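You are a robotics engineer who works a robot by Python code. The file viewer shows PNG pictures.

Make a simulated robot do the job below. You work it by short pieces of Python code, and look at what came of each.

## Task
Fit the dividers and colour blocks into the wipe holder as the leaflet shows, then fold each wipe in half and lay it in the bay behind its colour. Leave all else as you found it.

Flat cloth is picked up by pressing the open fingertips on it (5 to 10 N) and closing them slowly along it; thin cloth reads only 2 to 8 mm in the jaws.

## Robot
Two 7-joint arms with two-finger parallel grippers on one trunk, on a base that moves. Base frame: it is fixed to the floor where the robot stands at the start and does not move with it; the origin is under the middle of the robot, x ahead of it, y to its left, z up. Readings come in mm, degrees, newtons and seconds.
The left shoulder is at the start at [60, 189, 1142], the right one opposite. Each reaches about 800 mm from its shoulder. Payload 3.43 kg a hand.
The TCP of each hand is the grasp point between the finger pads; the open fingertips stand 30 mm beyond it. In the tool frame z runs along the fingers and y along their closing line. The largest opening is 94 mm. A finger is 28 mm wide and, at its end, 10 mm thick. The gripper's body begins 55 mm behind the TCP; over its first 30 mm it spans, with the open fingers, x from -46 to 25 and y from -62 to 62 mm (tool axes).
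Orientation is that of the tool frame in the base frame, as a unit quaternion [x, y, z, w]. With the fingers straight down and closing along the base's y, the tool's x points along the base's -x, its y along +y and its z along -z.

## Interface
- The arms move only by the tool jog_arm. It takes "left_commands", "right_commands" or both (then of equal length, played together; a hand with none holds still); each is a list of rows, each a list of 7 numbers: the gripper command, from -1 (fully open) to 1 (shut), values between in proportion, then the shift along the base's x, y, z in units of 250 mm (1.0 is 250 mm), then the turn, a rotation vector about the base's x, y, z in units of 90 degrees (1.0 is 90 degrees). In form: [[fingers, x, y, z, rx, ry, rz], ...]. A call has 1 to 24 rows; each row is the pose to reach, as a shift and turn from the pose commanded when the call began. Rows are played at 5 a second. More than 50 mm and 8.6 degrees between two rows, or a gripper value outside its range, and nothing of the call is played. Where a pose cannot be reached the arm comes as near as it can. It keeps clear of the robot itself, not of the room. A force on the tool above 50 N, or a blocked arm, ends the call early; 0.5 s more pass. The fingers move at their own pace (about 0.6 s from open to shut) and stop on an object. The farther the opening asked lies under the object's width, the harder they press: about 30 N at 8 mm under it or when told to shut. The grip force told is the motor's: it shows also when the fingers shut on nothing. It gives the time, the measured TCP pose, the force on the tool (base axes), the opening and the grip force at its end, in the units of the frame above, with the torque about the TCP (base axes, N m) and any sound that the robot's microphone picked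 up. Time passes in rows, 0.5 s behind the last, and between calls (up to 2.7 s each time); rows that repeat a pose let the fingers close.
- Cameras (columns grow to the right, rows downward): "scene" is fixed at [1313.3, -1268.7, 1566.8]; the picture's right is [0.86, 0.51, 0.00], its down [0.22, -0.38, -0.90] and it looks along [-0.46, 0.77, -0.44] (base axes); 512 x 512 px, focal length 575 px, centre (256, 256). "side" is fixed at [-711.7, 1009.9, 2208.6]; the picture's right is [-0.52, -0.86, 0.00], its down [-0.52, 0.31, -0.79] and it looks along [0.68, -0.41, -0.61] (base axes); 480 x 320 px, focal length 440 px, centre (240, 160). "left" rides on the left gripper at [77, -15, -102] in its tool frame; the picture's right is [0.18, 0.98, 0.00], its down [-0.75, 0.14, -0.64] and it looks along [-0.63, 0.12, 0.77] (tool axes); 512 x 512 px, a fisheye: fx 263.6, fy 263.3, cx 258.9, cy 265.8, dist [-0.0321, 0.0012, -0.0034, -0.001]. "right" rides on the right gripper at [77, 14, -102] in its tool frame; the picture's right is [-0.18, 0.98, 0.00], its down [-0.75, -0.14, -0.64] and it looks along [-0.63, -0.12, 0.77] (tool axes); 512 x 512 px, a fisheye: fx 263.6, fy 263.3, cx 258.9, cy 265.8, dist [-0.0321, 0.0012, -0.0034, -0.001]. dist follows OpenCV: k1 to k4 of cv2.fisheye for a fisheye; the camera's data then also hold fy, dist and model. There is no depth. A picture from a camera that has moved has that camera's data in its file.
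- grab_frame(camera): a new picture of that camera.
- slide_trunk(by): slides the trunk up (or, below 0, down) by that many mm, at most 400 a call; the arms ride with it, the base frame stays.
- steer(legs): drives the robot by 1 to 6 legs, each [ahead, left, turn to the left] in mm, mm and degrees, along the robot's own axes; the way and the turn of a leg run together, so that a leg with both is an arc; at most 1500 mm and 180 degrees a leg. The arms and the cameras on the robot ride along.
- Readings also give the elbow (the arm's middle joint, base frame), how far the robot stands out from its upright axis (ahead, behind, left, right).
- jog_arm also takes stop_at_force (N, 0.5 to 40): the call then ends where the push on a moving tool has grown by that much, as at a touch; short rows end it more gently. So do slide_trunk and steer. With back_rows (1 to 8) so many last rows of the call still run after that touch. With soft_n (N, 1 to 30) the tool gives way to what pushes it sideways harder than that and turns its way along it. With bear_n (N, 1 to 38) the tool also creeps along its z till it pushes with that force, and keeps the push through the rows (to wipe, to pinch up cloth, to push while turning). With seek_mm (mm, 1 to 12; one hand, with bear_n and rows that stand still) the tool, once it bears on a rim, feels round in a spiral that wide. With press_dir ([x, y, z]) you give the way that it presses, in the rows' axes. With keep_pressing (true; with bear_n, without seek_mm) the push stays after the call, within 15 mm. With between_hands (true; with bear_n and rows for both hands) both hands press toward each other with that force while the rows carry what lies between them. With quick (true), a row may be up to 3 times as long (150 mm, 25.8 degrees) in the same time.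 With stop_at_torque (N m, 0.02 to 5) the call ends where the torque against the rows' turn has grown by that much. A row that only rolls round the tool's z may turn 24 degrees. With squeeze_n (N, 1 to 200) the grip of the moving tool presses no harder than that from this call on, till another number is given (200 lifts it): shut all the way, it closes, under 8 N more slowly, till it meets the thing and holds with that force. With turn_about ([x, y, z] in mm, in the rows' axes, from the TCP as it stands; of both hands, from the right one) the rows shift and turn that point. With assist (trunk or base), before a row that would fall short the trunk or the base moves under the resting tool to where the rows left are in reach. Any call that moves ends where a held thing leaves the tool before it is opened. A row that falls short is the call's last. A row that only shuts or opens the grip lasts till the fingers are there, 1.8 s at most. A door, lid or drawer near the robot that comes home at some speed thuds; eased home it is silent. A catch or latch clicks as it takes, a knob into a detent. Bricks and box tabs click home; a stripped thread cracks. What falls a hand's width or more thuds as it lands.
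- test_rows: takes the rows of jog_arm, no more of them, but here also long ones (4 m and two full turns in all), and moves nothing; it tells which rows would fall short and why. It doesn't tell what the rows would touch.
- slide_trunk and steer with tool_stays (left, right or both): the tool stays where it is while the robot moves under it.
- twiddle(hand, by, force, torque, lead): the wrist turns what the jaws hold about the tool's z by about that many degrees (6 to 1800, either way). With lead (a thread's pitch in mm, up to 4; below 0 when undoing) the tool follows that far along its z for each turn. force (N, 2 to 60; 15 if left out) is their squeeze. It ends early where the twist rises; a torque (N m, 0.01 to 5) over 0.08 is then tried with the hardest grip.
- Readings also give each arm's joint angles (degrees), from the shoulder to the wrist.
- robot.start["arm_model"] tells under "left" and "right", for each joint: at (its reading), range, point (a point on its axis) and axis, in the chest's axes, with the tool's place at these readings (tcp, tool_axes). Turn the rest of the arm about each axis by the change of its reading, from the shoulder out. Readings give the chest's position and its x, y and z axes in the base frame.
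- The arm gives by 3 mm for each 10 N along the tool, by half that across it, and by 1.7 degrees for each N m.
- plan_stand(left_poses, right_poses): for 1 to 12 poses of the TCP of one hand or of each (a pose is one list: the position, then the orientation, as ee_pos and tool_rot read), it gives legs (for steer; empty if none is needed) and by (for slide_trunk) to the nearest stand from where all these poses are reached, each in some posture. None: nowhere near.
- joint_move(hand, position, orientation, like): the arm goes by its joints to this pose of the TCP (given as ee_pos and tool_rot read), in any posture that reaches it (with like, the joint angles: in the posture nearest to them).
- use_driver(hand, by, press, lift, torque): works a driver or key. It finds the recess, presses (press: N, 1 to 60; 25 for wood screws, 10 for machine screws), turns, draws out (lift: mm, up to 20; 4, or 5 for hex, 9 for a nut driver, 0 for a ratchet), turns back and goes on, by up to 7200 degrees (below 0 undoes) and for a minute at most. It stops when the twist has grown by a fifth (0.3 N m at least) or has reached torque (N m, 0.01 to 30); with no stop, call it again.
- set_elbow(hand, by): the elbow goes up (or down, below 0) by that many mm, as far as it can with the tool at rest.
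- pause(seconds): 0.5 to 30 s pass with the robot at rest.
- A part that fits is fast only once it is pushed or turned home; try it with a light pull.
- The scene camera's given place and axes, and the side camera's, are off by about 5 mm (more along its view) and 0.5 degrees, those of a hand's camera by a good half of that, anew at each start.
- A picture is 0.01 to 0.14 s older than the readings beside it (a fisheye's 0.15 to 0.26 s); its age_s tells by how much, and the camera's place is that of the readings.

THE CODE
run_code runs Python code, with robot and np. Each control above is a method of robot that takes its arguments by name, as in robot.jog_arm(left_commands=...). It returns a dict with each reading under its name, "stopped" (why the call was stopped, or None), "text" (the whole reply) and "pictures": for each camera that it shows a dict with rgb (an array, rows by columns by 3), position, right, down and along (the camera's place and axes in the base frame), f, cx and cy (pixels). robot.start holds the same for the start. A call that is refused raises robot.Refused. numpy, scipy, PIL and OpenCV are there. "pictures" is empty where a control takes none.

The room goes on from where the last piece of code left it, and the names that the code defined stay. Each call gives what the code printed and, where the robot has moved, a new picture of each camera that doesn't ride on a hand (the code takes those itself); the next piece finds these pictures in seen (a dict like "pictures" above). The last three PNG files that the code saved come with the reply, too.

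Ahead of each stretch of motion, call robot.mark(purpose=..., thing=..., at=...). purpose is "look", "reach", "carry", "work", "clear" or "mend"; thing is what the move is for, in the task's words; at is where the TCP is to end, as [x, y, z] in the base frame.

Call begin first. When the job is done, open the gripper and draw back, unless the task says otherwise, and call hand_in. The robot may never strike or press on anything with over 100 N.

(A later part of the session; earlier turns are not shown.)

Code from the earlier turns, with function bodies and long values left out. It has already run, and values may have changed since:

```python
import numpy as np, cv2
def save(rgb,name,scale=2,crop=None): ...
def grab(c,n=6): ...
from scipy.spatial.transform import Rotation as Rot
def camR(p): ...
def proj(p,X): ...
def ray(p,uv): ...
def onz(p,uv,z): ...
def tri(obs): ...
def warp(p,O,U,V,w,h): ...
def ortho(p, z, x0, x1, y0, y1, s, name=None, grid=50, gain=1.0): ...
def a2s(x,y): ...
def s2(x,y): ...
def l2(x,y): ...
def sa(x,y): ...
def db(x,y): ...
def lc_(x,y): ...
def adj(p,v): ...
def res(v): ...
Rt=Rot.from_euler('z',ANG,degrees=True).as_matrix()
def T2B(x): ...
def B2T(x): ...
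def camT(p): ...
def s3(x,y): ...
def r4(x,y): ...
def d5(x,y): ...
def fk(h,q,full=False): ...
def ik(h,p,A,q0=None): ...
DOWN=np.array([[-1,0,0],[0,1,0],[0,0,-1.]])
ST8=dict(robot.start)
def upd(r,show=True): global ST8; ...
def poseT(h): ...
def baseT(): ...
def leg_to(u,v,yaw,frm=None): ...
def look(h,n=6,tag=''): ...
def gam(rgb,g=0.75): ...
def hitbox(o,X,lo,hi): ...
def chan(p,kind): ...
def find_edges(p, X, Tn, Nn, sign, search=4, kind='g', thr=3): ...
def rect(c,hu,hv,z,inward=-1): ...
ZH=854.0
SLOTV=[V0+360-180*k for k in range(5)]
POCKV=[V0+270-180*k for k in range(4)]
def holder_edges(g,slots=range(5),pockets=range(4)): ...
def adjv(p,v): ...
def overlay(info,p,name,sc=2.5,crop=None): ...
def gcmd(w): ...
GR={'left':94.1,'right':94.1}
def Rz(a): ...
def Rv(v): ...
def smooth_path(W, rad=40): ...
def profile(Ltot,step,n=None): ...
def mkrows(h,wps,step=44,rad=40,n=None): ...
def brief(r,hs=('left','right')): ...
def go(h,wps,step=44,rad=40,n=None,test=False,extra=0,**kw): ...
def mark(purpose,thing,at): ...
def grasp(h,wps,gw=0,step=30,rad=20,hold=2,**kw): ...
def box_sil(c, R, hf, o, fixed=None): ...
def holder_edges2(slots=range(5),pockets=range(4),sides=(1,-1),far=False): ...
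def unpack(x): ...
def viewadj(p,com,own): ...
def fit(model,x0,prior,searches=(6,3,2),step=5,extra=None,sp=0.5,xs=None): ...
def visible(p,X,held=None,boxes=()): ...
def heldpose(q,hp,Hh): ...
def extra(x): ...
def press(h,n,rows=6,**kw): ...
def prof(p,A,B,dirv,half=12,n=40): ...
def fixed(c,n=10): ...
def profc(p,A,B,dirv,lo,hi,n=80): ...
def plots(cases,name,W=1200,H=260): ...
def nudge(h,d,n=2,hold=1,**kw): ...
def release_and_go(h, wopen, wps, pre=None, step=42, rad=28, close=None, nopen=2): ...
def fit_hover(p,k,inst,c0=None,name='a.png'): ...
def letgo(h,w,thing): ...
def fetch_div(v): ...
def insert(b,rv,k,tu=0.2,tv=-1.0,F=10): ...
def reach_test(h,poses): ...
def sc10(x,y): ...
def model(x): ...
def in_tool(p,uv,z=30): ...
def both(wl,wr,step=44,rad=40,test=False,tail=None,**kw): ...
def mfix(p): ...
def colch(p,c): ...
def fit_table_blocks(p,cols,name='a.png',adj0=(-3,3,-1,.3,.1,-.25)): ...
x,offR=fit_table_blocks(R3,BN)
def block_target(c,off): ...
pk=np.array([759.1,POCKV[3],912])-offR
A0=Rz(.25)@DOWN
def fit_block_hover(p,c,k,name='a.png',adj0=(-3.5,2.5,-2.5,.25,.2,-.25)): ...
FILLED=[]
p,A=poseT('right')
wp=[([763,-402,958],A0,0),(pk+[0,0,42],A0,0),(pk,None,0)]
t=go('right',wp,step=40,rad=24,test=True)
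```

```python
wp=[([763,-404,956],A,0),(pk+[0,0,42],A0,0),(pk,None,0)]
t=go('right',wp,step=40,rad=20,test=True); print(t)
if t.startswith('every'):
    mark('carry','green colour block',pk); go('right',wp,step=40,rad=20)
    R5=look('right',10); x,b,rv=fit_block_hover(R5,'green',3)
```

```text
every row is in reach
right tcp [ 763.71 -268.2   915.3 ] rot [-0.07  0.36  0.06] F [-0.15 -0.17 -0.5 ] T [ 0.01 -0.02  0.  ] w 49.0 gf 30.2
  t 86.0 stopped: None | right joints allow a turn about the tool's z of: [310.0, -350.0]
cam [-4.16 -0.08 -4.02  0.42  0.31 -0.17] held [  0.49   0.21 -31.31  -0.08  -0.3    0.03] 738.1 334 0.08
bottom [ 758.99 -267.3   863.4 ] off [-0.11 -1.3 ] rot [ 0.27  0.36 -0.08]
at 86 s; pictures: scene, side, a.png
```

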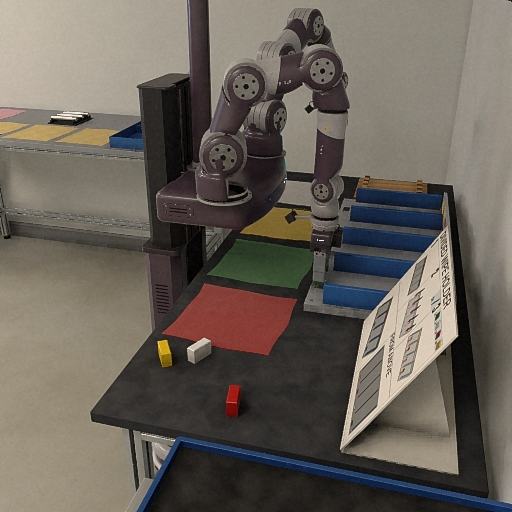

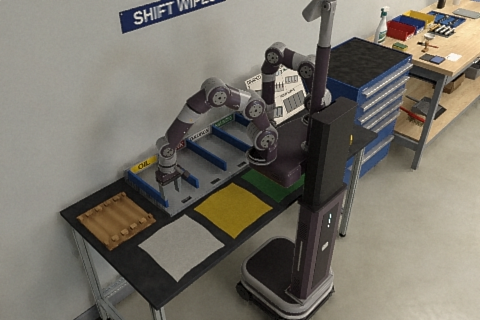

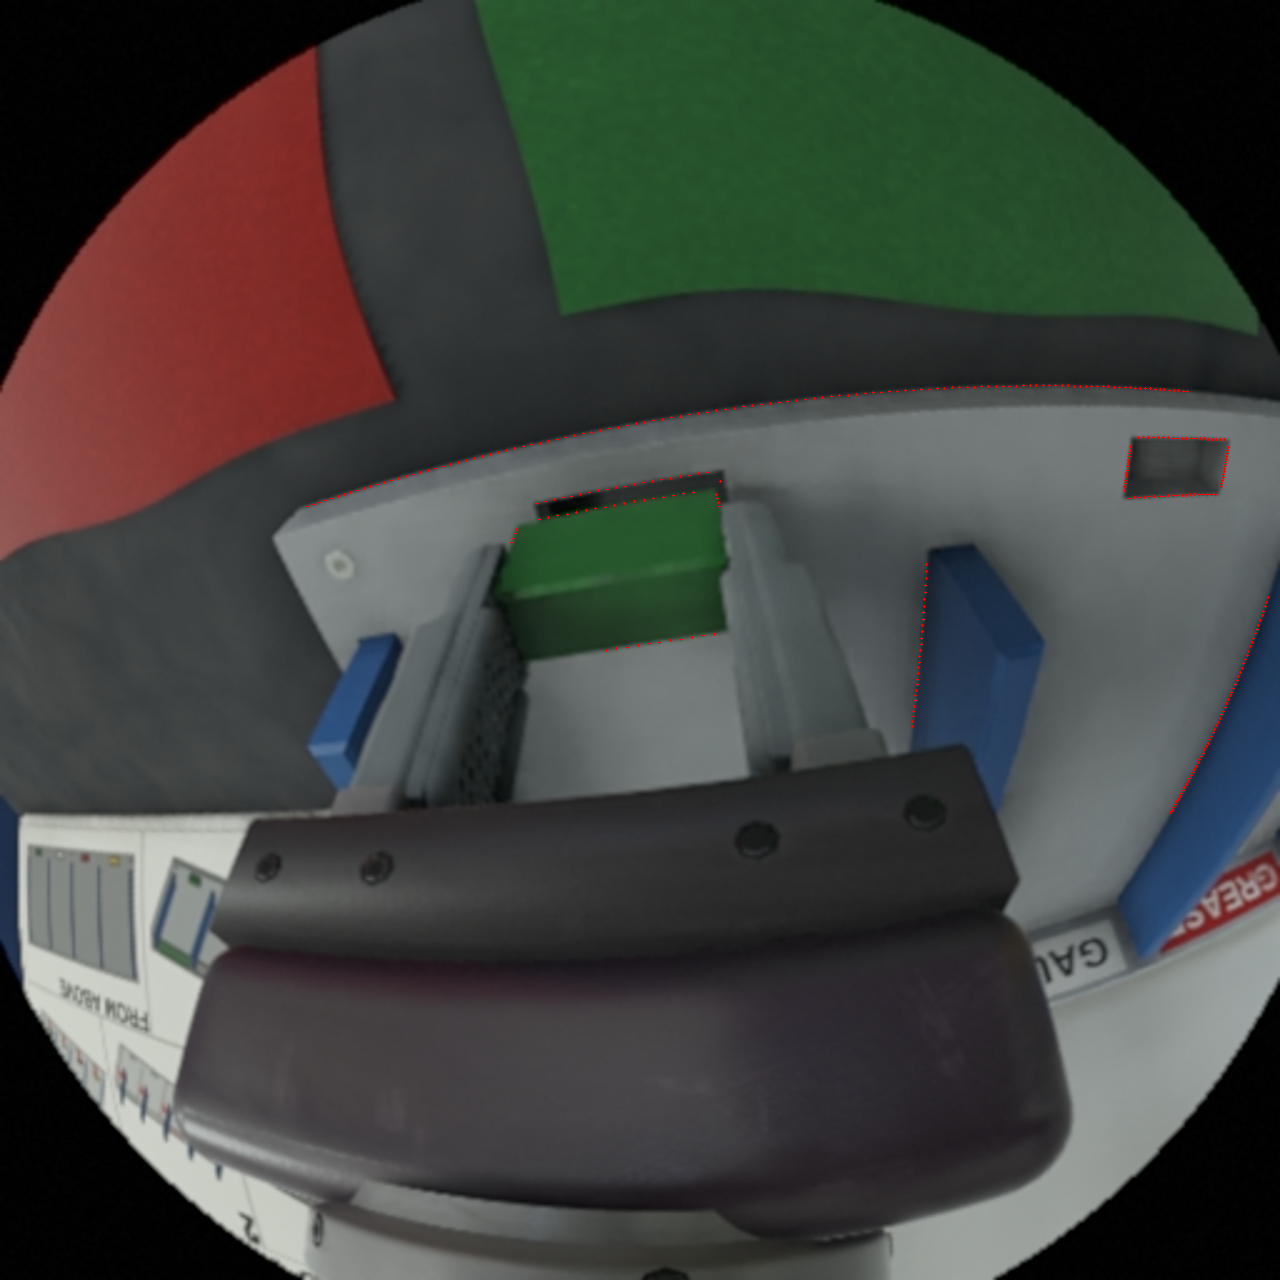

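```python
def insert_block(c,b,rv,k,F=10):
    p,A=poseT('right'); dr=np.array([0,0,-rv[2]]); A2=Rv(dr)@A
    t=p+[759.1-b[0],POCKV[k]-b[1],0]; dz=b[2]-842
    mark('carry',c+' colour block',t-[0,0,dz])
    r=go('right',[(t+[0,0,-(dz-12)*0.4],A2,0),(t+[0,0,-dz-7],A2,0)],step=5,rad=2,stop_at_force=F)
    e=poseT('right')[0][2]-(p[2]-dz); print('above expected floor by',round(e,1)); return e
e=insert_block('green',b,rv,3)
R6=look('right',6); save(gam(R6['rgb']),'a.png',4,(150,140,370,320))
```

```text
right tcp [ 764.15 -266.15  891.5 ] rot [0.04 0.34 0.06] F [ 0.36  1.35 -0.2 ] T [ 0.06 -0.01  0.02] w 49.0 gf 30.1
  t 88.1 stopped: stopped in row 8 (right hand): the force on the tool changed by as much as was asked; the commanded pose now lies on the row's line, as far along as the tool got | right joints allow a turn about the tool's z of: [310.0, -350.0] | stopped in row 8 (right hand): the force on the tool changed by as much as was asked; the commanded pose now lies on the row's line, as far along as the tool got
above expected floor by -2.4
at 88 s; pictures: scene, side, a.png
```

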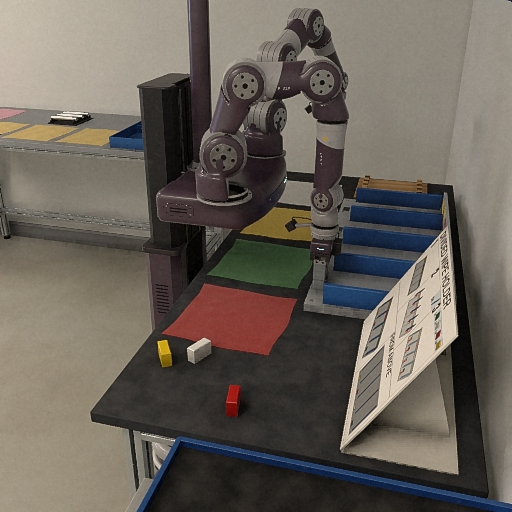

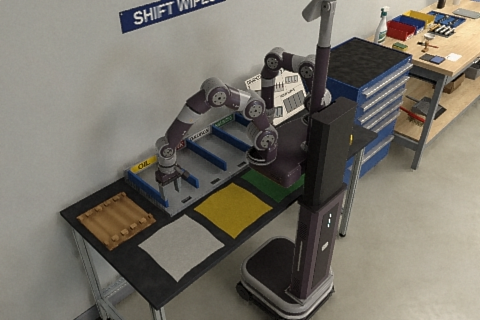

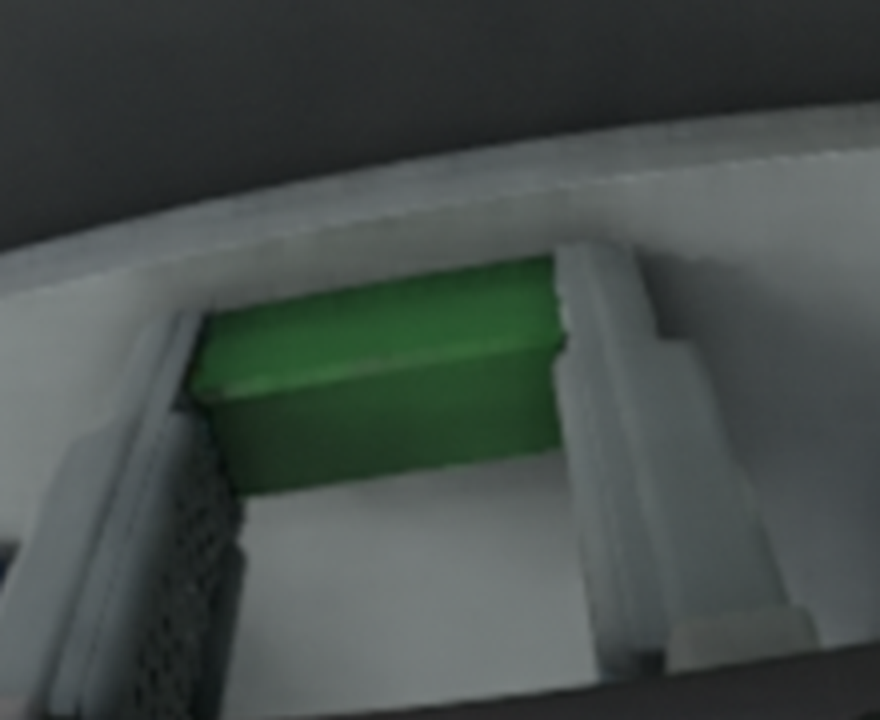

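```python
FILLED.append(3)
offP=np.array([-4.6,-0.2,-3.2])
def fetch_block(c):
    p,A=poseT('right'); t,Ab=block_target(c,offR)
    wp=[([p[0],p[1],955],A0,68),([768,-450,955],A0,70),(t+[0,0,55],Ab,70),(t,Ab,70)]
    tt=go('right',wp,step=46,rad=30,test=True); print(tt); assert tt.startswith('every')
    mark('reach',c+' colour block',t); grasp('right',wp,step=46,rad=30)
    assert 46<ST8['right_gripper_width']<53
def carry_block(c,k):
    p,A=poseT('right'); pk=np.array([759.1,POCKV[k],912])-offP
    wp=[(p+[0,0,65],A,0),([765,-470,958],A0,0),(pk+[0,0,42],A0,0),(pk,None,0)]
    tt=go('right',wp,step=48,rad=30,test=True); print(tt); assert tt.startswith('every')
    mark('carry',c+' colour block',pk); go('right',wp,step=48,rad=30)
letgo('right',68,'green colour block')
fetch_block('red'); carry_block('red',1)
R7=look('right',10); x,b,rv=fit_block_hover(R7,'red',1)
```

```text
right tcp [ 763.61 -267.03  891.6 ] rot [-0.07  0.36  0.06] F [ 0.   0.  -0.3] T [-0.01  0.    0.  ] w 67.9 gf 0.0
  t 89.1 stopped: None | right joints allow a turn about the tool's z of: [310.0, -350.0]
every row is in reach
right tcp [ 679.19 -758.64  885.8 ] rot [ 0.11 -0.01  9.71] F [-1.21  0.12  1.8 ] T [ 0.01  0.03 -0.03] w 49.0 gf 30.5
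  t 93.2 stopped: None | right joints allow a turn about the tool's z of: [250.0, -90.0]
every row is in reach
right tcp [764.39  95.21 915.1 ] rot [ 0.08 -0.24  0.29] F [-0.15 -0.17 -0.4 ] T [ 0.01 -0.02  0.  ] w 49.0 gf 29.6
  t 98.1 stopped: None | right joints allow a turn about the tool's z of: [110.0, -230.0]
cam [-3.52  0.89 -2.6  -0.58  0.   -0.34] held [  4.3    0.29 -30.92  -0.15  -0.35   0.15] 737.8 482 0.08
bottom [765.33  94.47 865.81] off [6.23 0.47] rot [-0.65 -0.58  0.1 ]
at 98 s; pictures: scene, side, a.png
```

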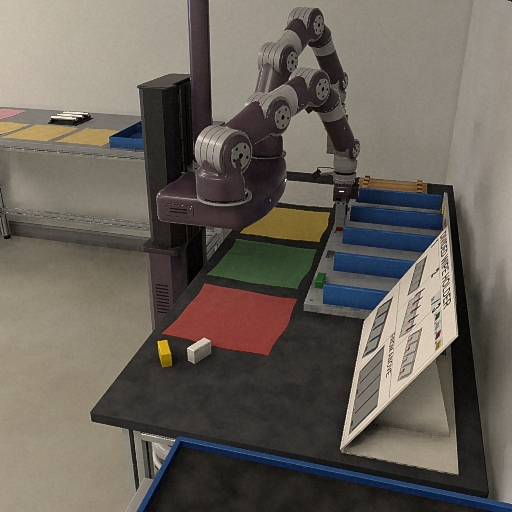

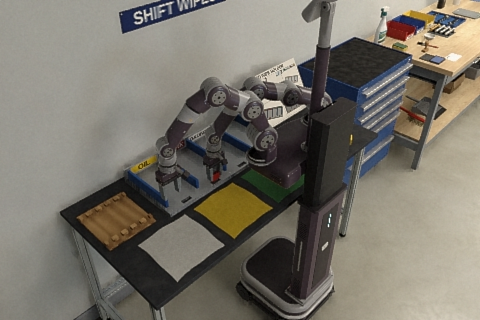

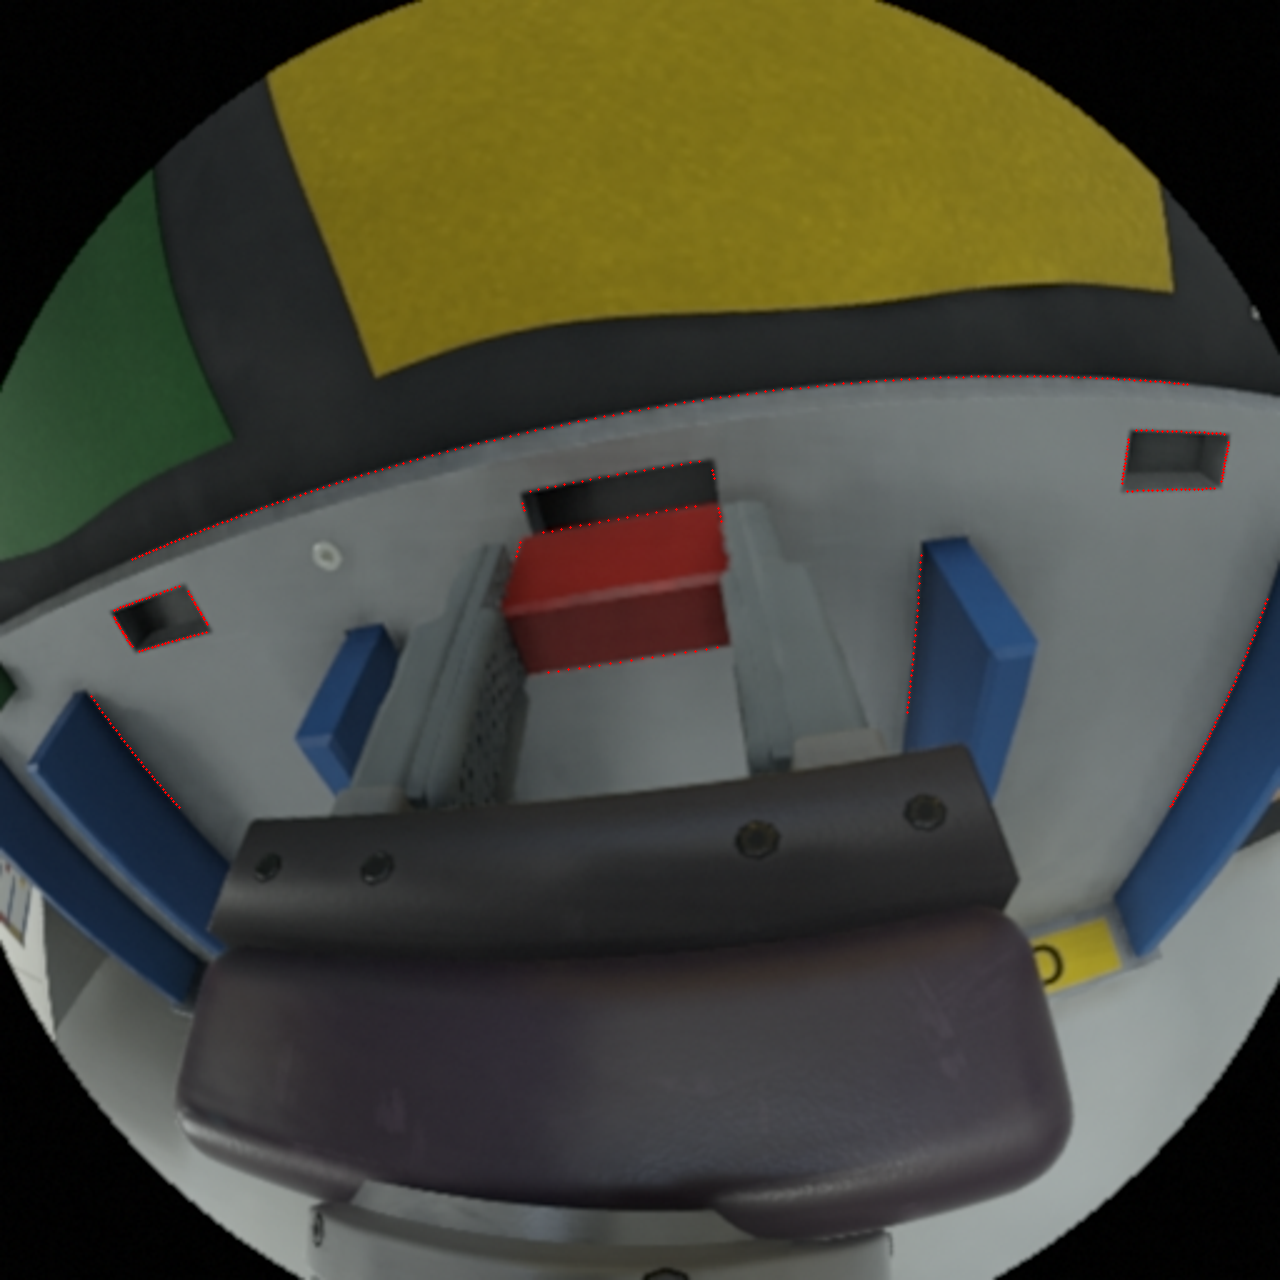

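```python
def insert_block(c,b,rv,k,F=10):
    p,A=poseT('right'); dr=np.array([0,0,-rv[2]]); A2=Rv(dr)@A
    t=p+[759.1-b[0],POCKV[k]-b[1],0]; dz=b[2]-842
    wp=[(t+[0,0,-(dz-12)*0.35],A2,0),(t+[0,0,-dz-7],A2,0)]
    tt=go('right',wp,step=5,rad=2,test=True); assert tt.startswith('every'),tt
    mark('carry',c+' colour block',t-[0,0,dz])
    r=go('right',wp,step=5,rad=2,stop_at_force=F)
    e=poseT('right')[0][2]-(p[2]-dz); print('above expected floor by',round(e,1)); return e
e=insert_block('red',b,rv,1)
R8=look('right',6); save(gam(R8['rgb']),'a.png',4,(150,140,370,320))
```

```text
right tcp [757.91  94.98 891.9 ] rot [ 0.42 -0.29  0.29] F [0.01 0.41 0.2 ] T [-0.01 -0.01  0.  ] w 49.0 gf 30.0
  t 100.4 stopped: stopped in row 9 (right hand): the force on the tool changed by as much as was asked; the commanded pose now lies on the row's line, as far along as the tool got | right joints allow a turn about the tool's z of: [110.0, -230.0] | stopped in row 9 (right hand): the force on the tool changed by as much as was asked; the commanded pose now lies on the row's line, as far along as the tool got
above expected floor by 0.6
at 100 s; pictures: scene, side, a.png
```

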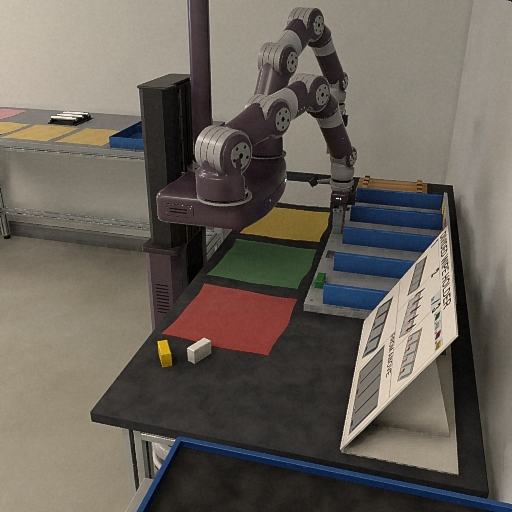

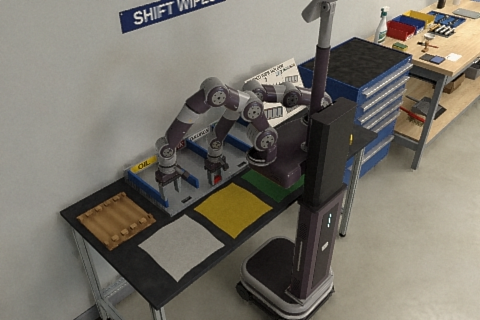

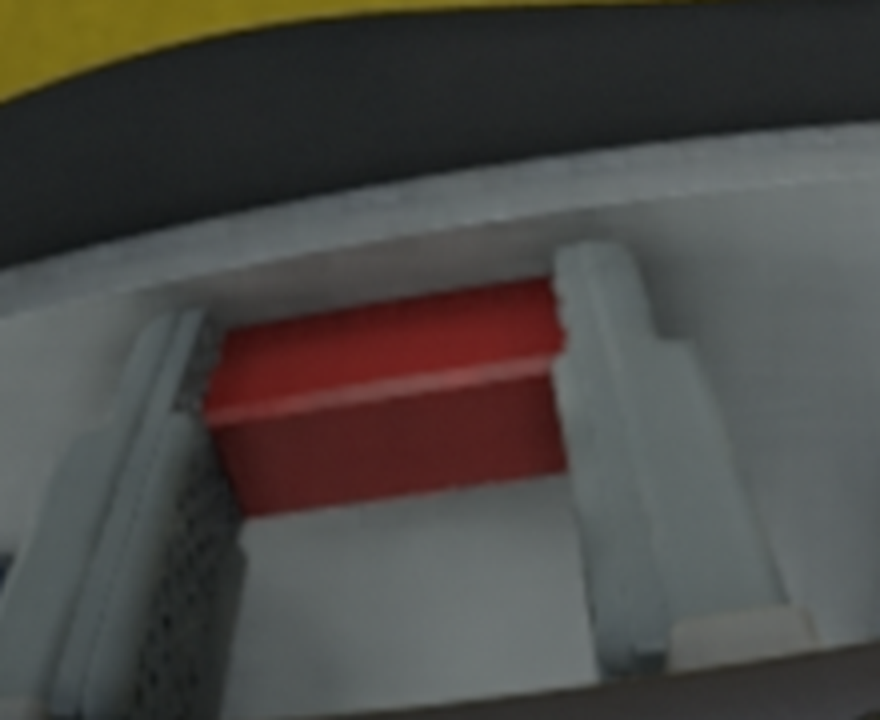

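```python
FILLED.append(1)
def fetch_block(c,cols,w=66):
    p,A=poseT('right'); t,Ab=block_target(c,offR)
    wp=[([p[0]+3,p[1],955],A0,68),([768,-460,955],A0,w),(t+[0,0,62],Ab,w),(t+[0,0,30],Ab,w)]
    tt=go('right',wp,step=48,rad=30,test=True); print(tt); assert tt.startswith('every')
    mark('reach',c+' colour block',t); go('right',wp,step=48,rad=30)
    Rv_=look('right',8); x,off=fit_table_blocks(Rv_,cols)
    j=cols.index(c); b=x[6+3*j:9+3*j]; off[2]=-3.5
    return np.array([b[0],b[1],882.])-off, Rz(b[2]-x[5])@DOWN
letgo('right',68,'red colour block')
t,Ab=fetch_block('white',['white','yellow']); print(t)
```

```text
right tcp [757.93  94.66 890.8 ] rot [ 0.33 -0.16  0.29] F [-0.14  0.24  0.  ] T [-0.05 -0.01  0.  ] w 67.9 gf 0.0
  t 100.9 stopped: None | right joints allow a turn about the tool's z of: [110.0, -230.0]
every row is in reach
right tcp [ 565.96 -624.87  917.2 ] rot [ -0.34   0.05 -24.76] F [-0.19  0.05  0.4 ] T [-0.03 -0.02  0.  ] w 64.8 gf 0.0
  t 106.1 stopped: None | right joints allow a turn about the tool's z of: [360.0, -270.0]
adj [-2.97  2.38 -3.99  0.13  0.36 -0.28] tcp off [-3.85  2.29 -4.49] [[ 562.07 -621.9   -24.9 ]
 [ 496.6  -651.06   32.34]] 174 0.13
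[ 565.93 -624.19  885.5 ]
at 106 s; pictures: scene, side, a.png
```

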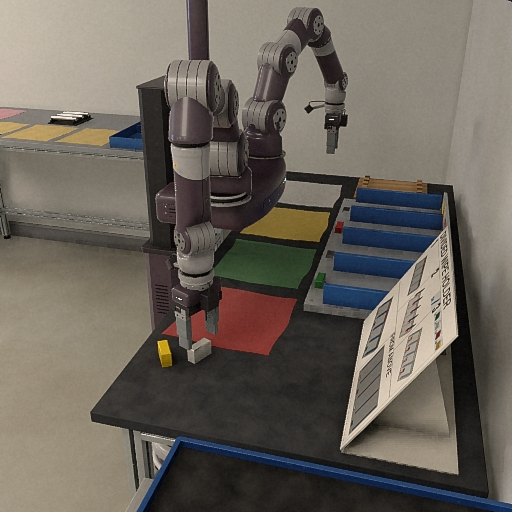

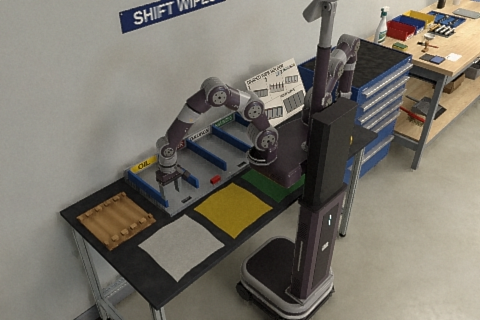

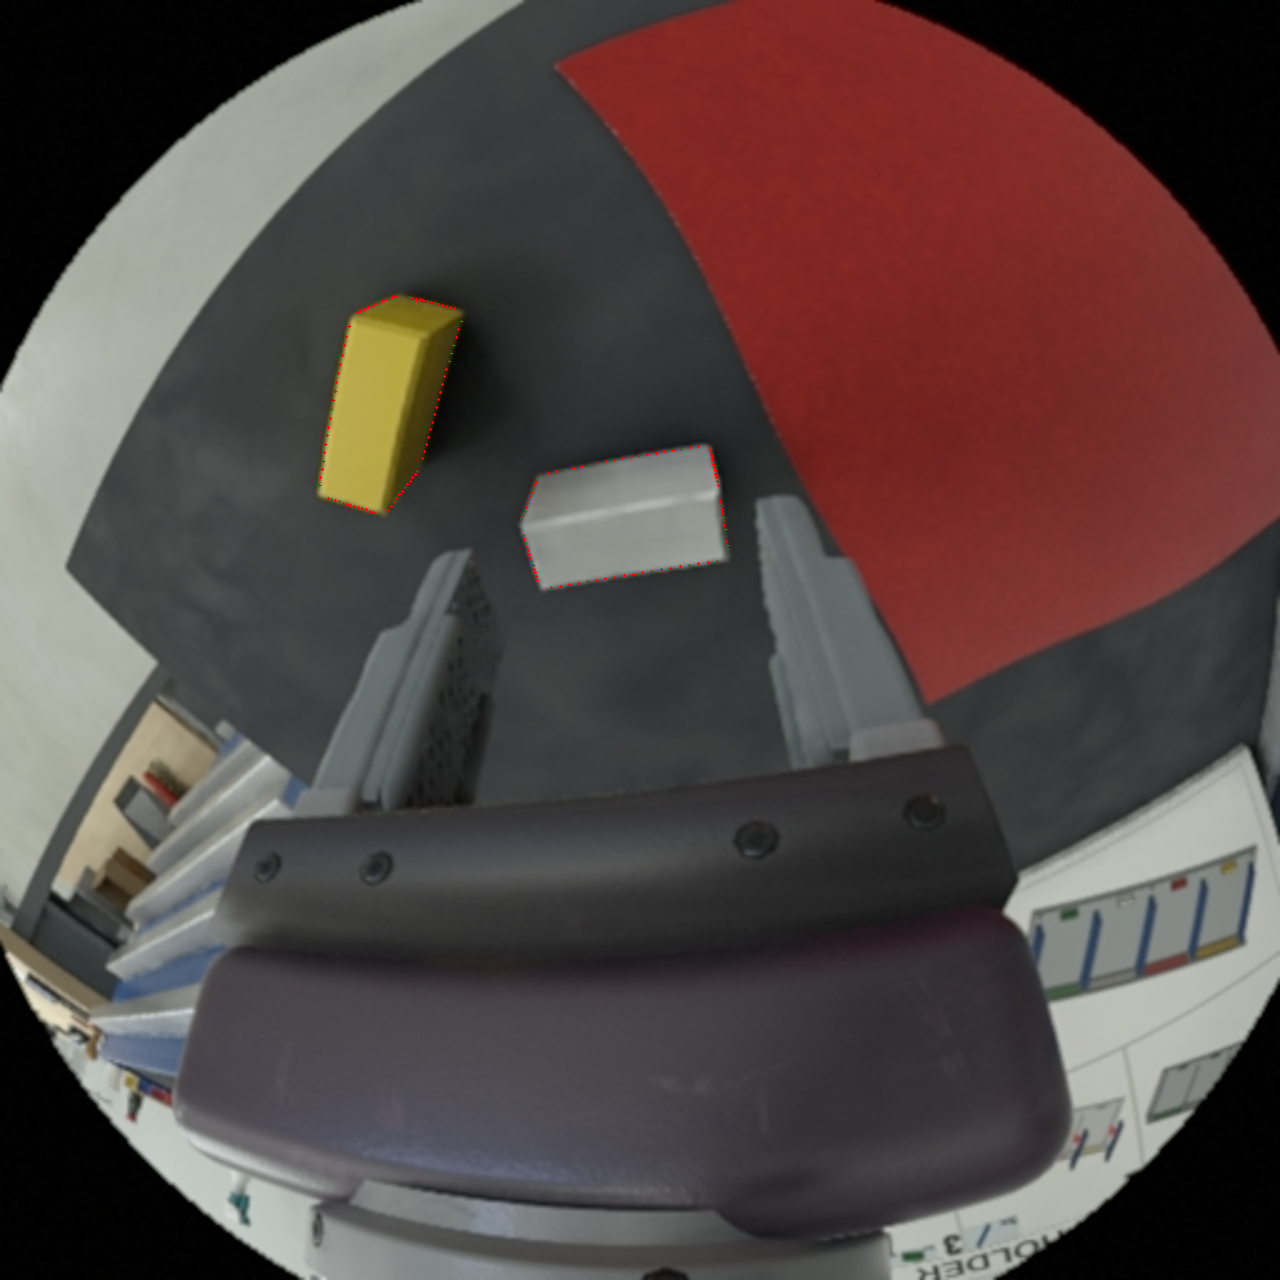

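```python
grasp('right',[(t,Ab,65)],step=20); assert 46<ST8['right_gripper_width']<53
offP=np.array([-4.2,0.3,-3.2])
carry_block('white',2)
R9=look('right',10); x,b,rv=fit_block_hover(R9,'white',2)
```

```text
right tcp [ 565.59 -623.53  885.  ] rot [ -0.23   0.03 -24.76] F [-0.17 -0.26  1.4 ] T [ 0.01 -0.01  0.  ] w 49.0 gf 29.9
  t 107.6 stopped: None | right joints allow a turn about the tool's z of: [360.0, -270.0]
every row is in reach
right tcp [763.86 -86.03 915.2 ] rot [0.36 0.07 0.29] F [ 0.26 -0.17 -0.2 ] T [0.   0.04 0.  ] w 49.0 gf 30.4
  t 112.6 stopped: None | right joints allow a turn about the tool's z of: [130.0, -220.0]
cam [-3.62 -0.2  -2.54 -0.26  0.18 -0.35] held [  1.25   0.42 -29.77   0.04   0.15   0.08] 737.9 331 0.06
bottom [760.81 -86.64 866.74] off [ 1.71 -0.64] rot [0.14 0.4  0.02]
at 113 s; pictures: scene, side, a.png
```

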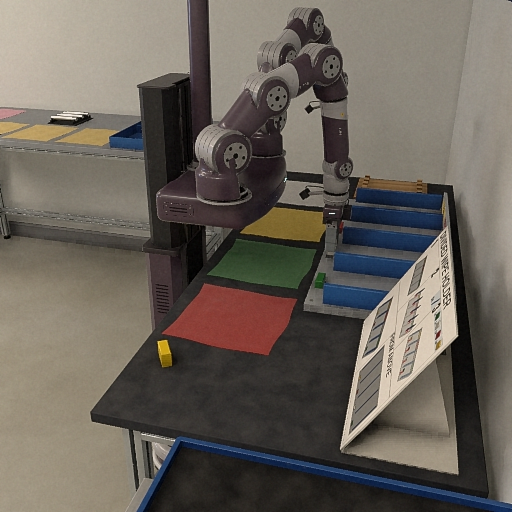

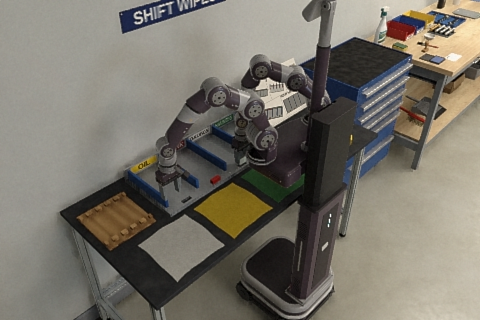

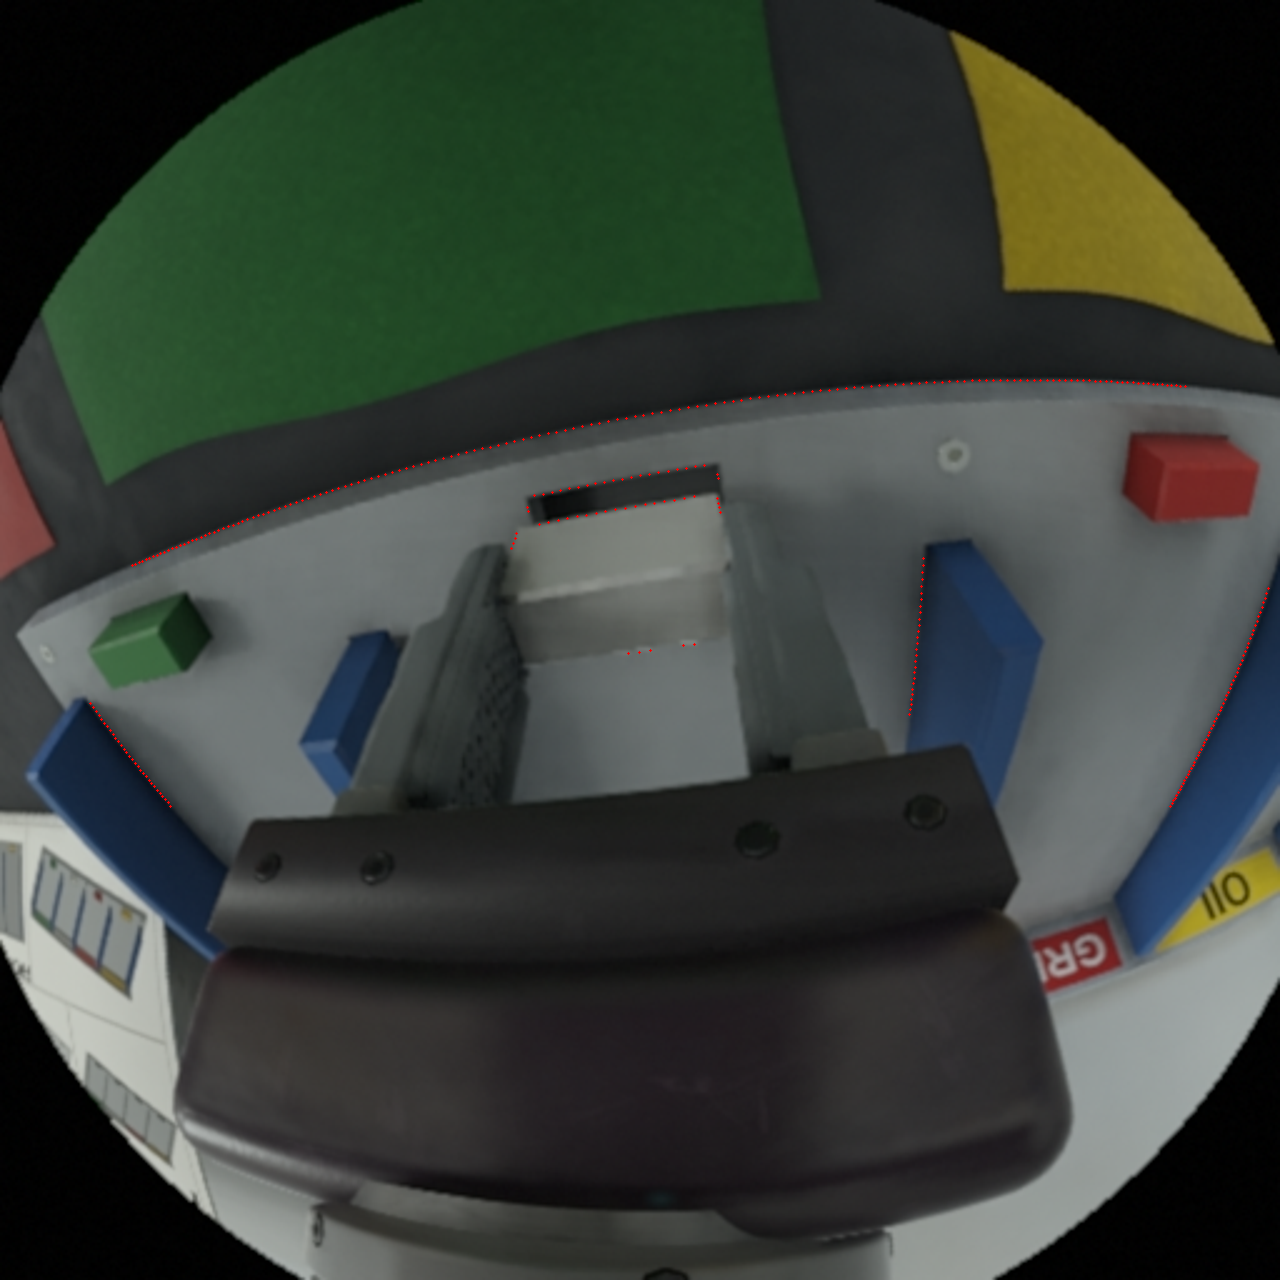

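```python
e=insert_block('white',b+[0.2,0,-0.5],rv,2)
assert poseT('right')[0][2]<893
FILLED.append(2)
letgo('right',68,'white colour block')
t,Ab=fetch_block('yellow',['yellow']); print(t)
```

```text
right tcp [761.98 -85.32 891.1 ] rot [0.36 0.07 0.29] F [-0.01  0.73  0.1 ] T [ 0.08 -0.02  0.  ] w 49.0 gf 29.5
  t 114.7 stopped: stopped in row 8 (right hand): the force on the tool changed by as much as was asked; the commanded pose now lies on the row's line, as far along as the tool got | right joints allow a turn about the tool's z of: [120.0, -220.0] | stopped in row 8 (right hand): the force on the tool changed by as much as was asked; the commanded pose now lies on the row's line, as far along as the tool got
above expected floor by 0.1
right tcp [761.95 -85.83 890.7 ] rot [0.36 0.07 0.29] F [ 0.04 -0.22  0.3 ] T [ 0.01 -0.    0.  ] w 67.9 gf 0.2
  t 115.9 stopped: None | right joints allow a turn about the tool's z of: [120.0, -220.0]
every row is in reach
right tcp [ 499.39 -653.83  915.9 ] rot [-0.28 -0.32 32.65] F [-0.08 -0.29  0.3 ] T [ 0.03 -0.01  0.  ] w 64.8 gf 0.1
  t 121.5 stopped: None | right joints allow a turn about the tool's z of: [300.0, -40.0]
adj [-2.77  1.08 -2.63  0.27  0.12 -0.25] tcp off [-2.88  1.2  -2.68] [[ 496.51 -650.59   32.13]] 88 0.1
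[ 499.39 -651.79  885.5 ]
at 122 s; pictures: scene, side, a.png
```

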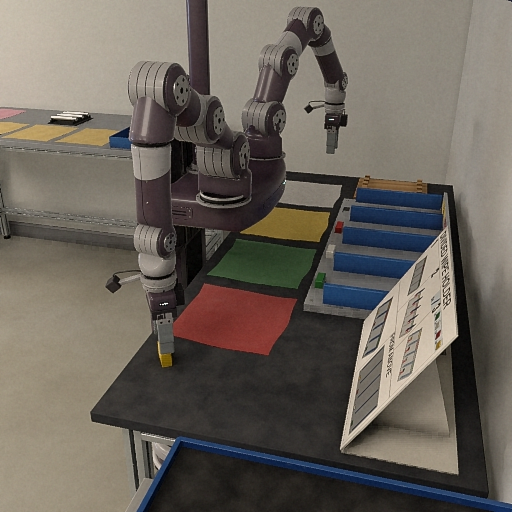

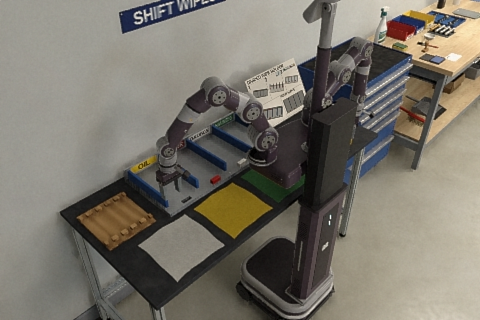

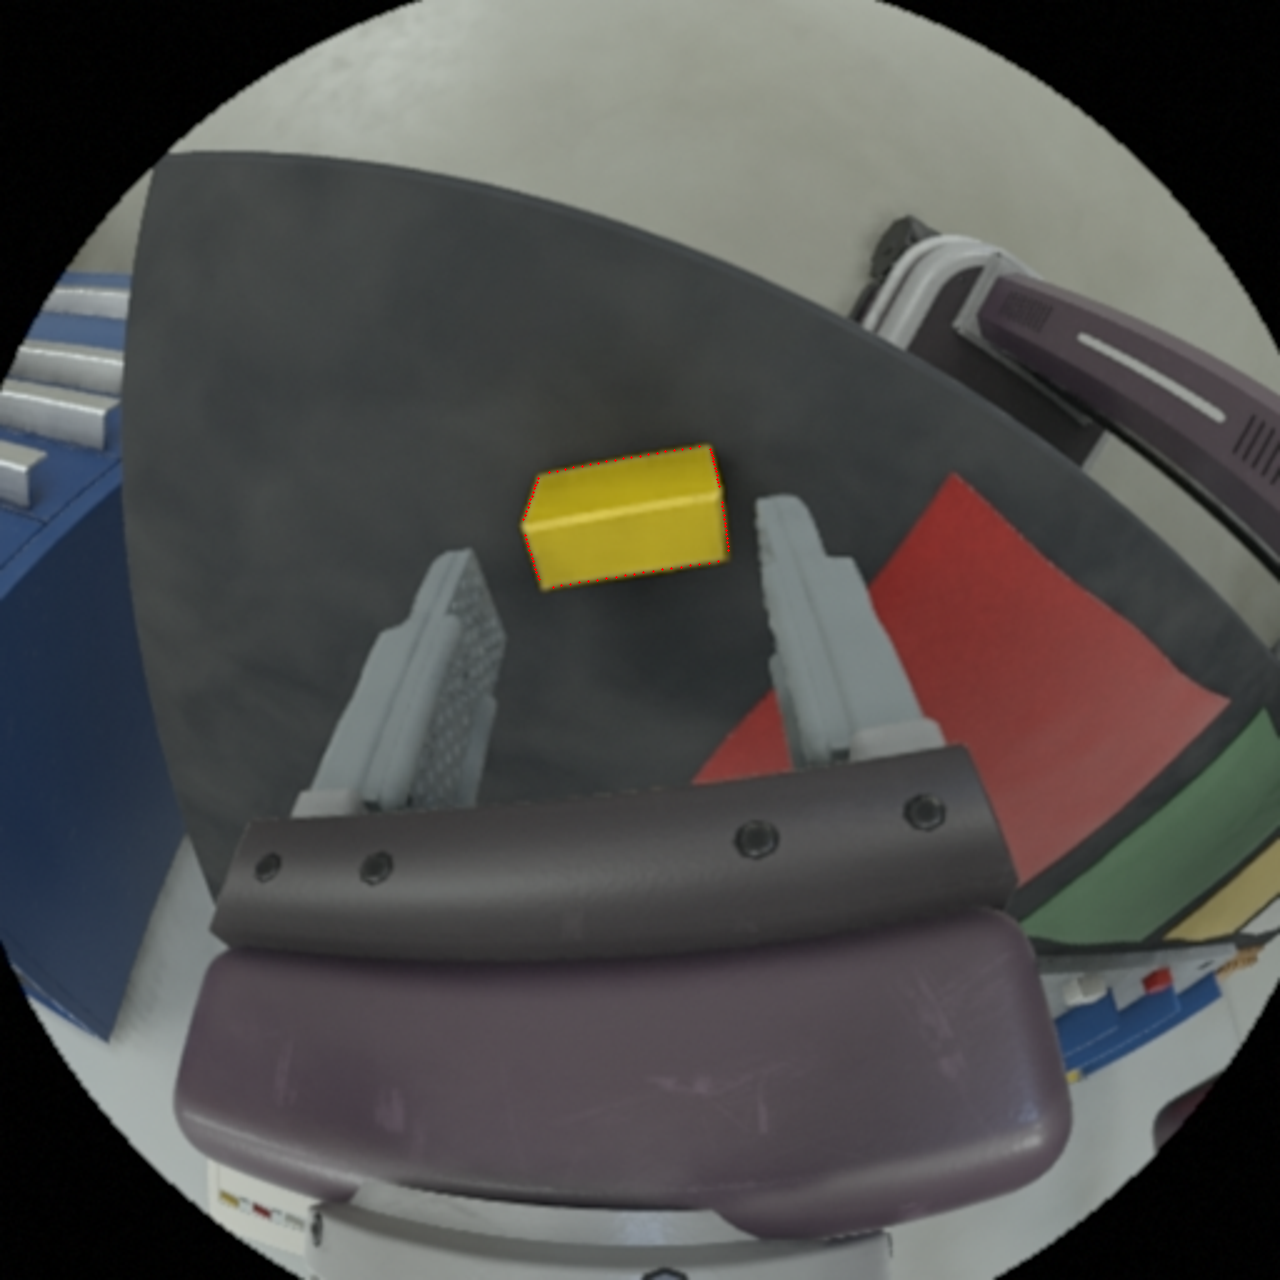

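```python
def rowto(h,q,R,g=None):
    p,A=poseT(h); return [gcmd(GR[h] if g is None else g)]+list(map(float,T2B(np.array(q,float)-p)/250))+list(map(float,T2B(np.degrees(Rot.from_matrix(R@A.T).as_rotvec()))/90))
def test2(Lp,Rp):
    return robot.test_rows(left_commands=[rowto('left',*a) for a in Lp],right_commands=[rowto('right',*a) for a in Rp])['text']
def lean(a): return Rv([-a,0,0])@DOWN   # a>0: wrist to the left of the fingertips
print(lean(35)@[0,0,1])
ub,vb,_=baseT(); pl=poseT('left')[0]; pr=poseT('right')[0]
for ang in (35,0):
  for D in (40,80,120,160,200,250,300):
    v=vb+189-D-205*np.sin(np.radians(ang))
    Lp=[([ub+480,vb+189,1000],DOWN),([ub+538,v,980],lean(ang)),([ub+538,v,980],lean(ang)),([ub+538,v,894],lean(ang))]
    Rp=[([ub+330,vb-480,1000],DOWN),([ub+358,v-260,980],DOWN),([ub+358,v,980],lean(ang)),([ub+358,v,894],lean(ang))]
    print(ang,D,test2(Lp,Rp)[:260])
```

```text
[ 0.   -0.57 -0.82]
35 40 left hand would fall short: row 4 (row 4: the arm would meet the other arm; short by 11.0 mm and 0.0 degrees; another posture of the arm reaches the last pose; with assist the robot looks for a place from which the rows are in reach)
right hand would fall shor
35 80 right hand would fall short: row 3 (row 3: joint 6 at its end (1 is at the shoulder); short by 4.0 mm and 0.0 degrees; another posture of the arm reaches the last pose; with assist the robot looks for a place from which the rows are in reach)
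35 120 left hand would fall short: row 4 (row 4: the arm would meet the other arm; short by 60.0 mm and 0.0 degrees; another posture of the arm reaches the last pose; with assist the robot looks for a place from which the rows are in reach)
35 160 left hand would fall short: row 4 (row 4: the arm would meet the other arm; short by 34.0 mm and 0.0 degrees; another posture of the arm reaches the last pose; with assist the robot looks for a place from which the rows are in reach)
35 200 left hand would fall short: row 4 (row 4: the arm would meet the other arm; short by 12.0 mm and 0.0 degrees; another posture of the arm reaches the last pose; with assist the robot looks for a place from which the rows are in reach)
35 250 every row is in reach
35 300 every row is in reach
0 40 every row is in reach
0 80 every row is in reach
0 120 left hand would fall short: row 4 (row 4: the arm would meet the other arm; short by 28.0 mm and 0.0 degrees; another posture of the arm reaches the last pose; with assist the robot looks for a place from which the rows are in reach)
0 160 left hand would fall short: row 4 (row 4: the arm would meet the other arm; short by 13.0 mm and 0.0 degrees; another posture of the arm reaches the last pose; with assist the robot looks for a place from which the rows are in reach)
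0 200 every row is in reach
0 250 every row is in reach
0 300 left hand would fall short: row 2, 3, 4 (row 2: joint 6 at its end (1 is at the shoulder); short by 31.0 mm and 0.0 degrees; no clear posture reaches the last pose from here; it does with the base 100.0 mm ahead and 0.0 to the left; it does with the tool turne
at 122 s; pictures: scene, side
```

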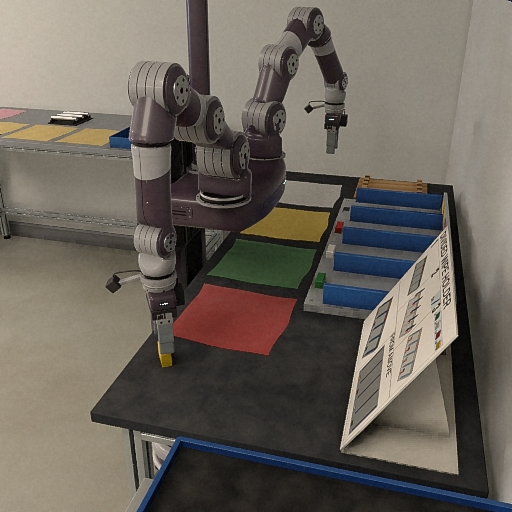

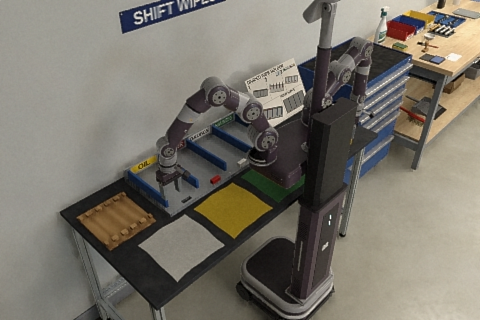

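```python
grasp('right',[(t,Ab,65)],step=20); assert 46<ST8['right_gripper_width']<53
b0=baseT(); tgt=(400,60,0); sh=np.array([tgt[0]-b0[0],tgt[1]-b0[1],0]); pk=np.array([759.1,POCKV[0],912])-offP
p,A=poseT('right')
wp=[(p+[0,0,65],A,0),([790,-480,970],A0,0),(np.array([pk[0],pk[1],970])-sh,A0,0)]
tt=go('right',wp,step=48,rad=40,test=True); print(tt); assert tt.startswith('every')
mark('carry','yellow colour block',pk); go('right',wp,step=48,rad=40)
r=upd(robot.steer(legs=[leg_to(*tgt)]),False); print(baseT())
go('right',[(pk,A0,0)],step=30)
R10=look('right',10); x,b,rv=fit_block_hover(R10,'yellow',0,adj0=(-3.5,.5,-2.5,-.4,.1,-.3))
```

```text
right tcp [ 499.85 -651.36  886.2 ] rot [ 0.22 -0.15 32.75] F [0.27 0.24 1.2 ] T [ 0.02 -0.01 -0.01] w 49.0 gf 30.0
  t 123.5 stopped: None | right joints allow a turn about the tool's z of: [300.0, -200.0]
every row is in reach
right tcp [835.54  60.92 969.6 ] rot [0.06 0.45 0.06] F [-0.39 -0.31 -0.2 ] T [ 0.03 -0.05  0.  ] w 49.0 gf 30.0
  t 128.8 stopped: None | right joints allow a turn about the tool's z of: [120.0, -220.0]
[398.84  62.4   -0.2 ]
right tcp [763.59 274.21 915.7 ] rot [ 0.1  -0.13  0.06] F [ 0.   0.  -0.1] T [-0.01  0.    0.  ] w 49.0 gf 30.3
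  t 132.3 stopped: None | right joints allow a turn about the tool's z of: [120.0, -220.0]
cam [-3.13 -0.95 -2.49 -0.27  0.09 -0.29] held [ -1.5    0.46 -31.36  -0.08  -0.28  -0.04] 737.9 255 0.06
bottom [758.82 272.7  865.83] off [-0.28 -1.3 ] rot [-0.25 -0.32 -0.27]
at 132 s; pictures: scene, side, a.png
```

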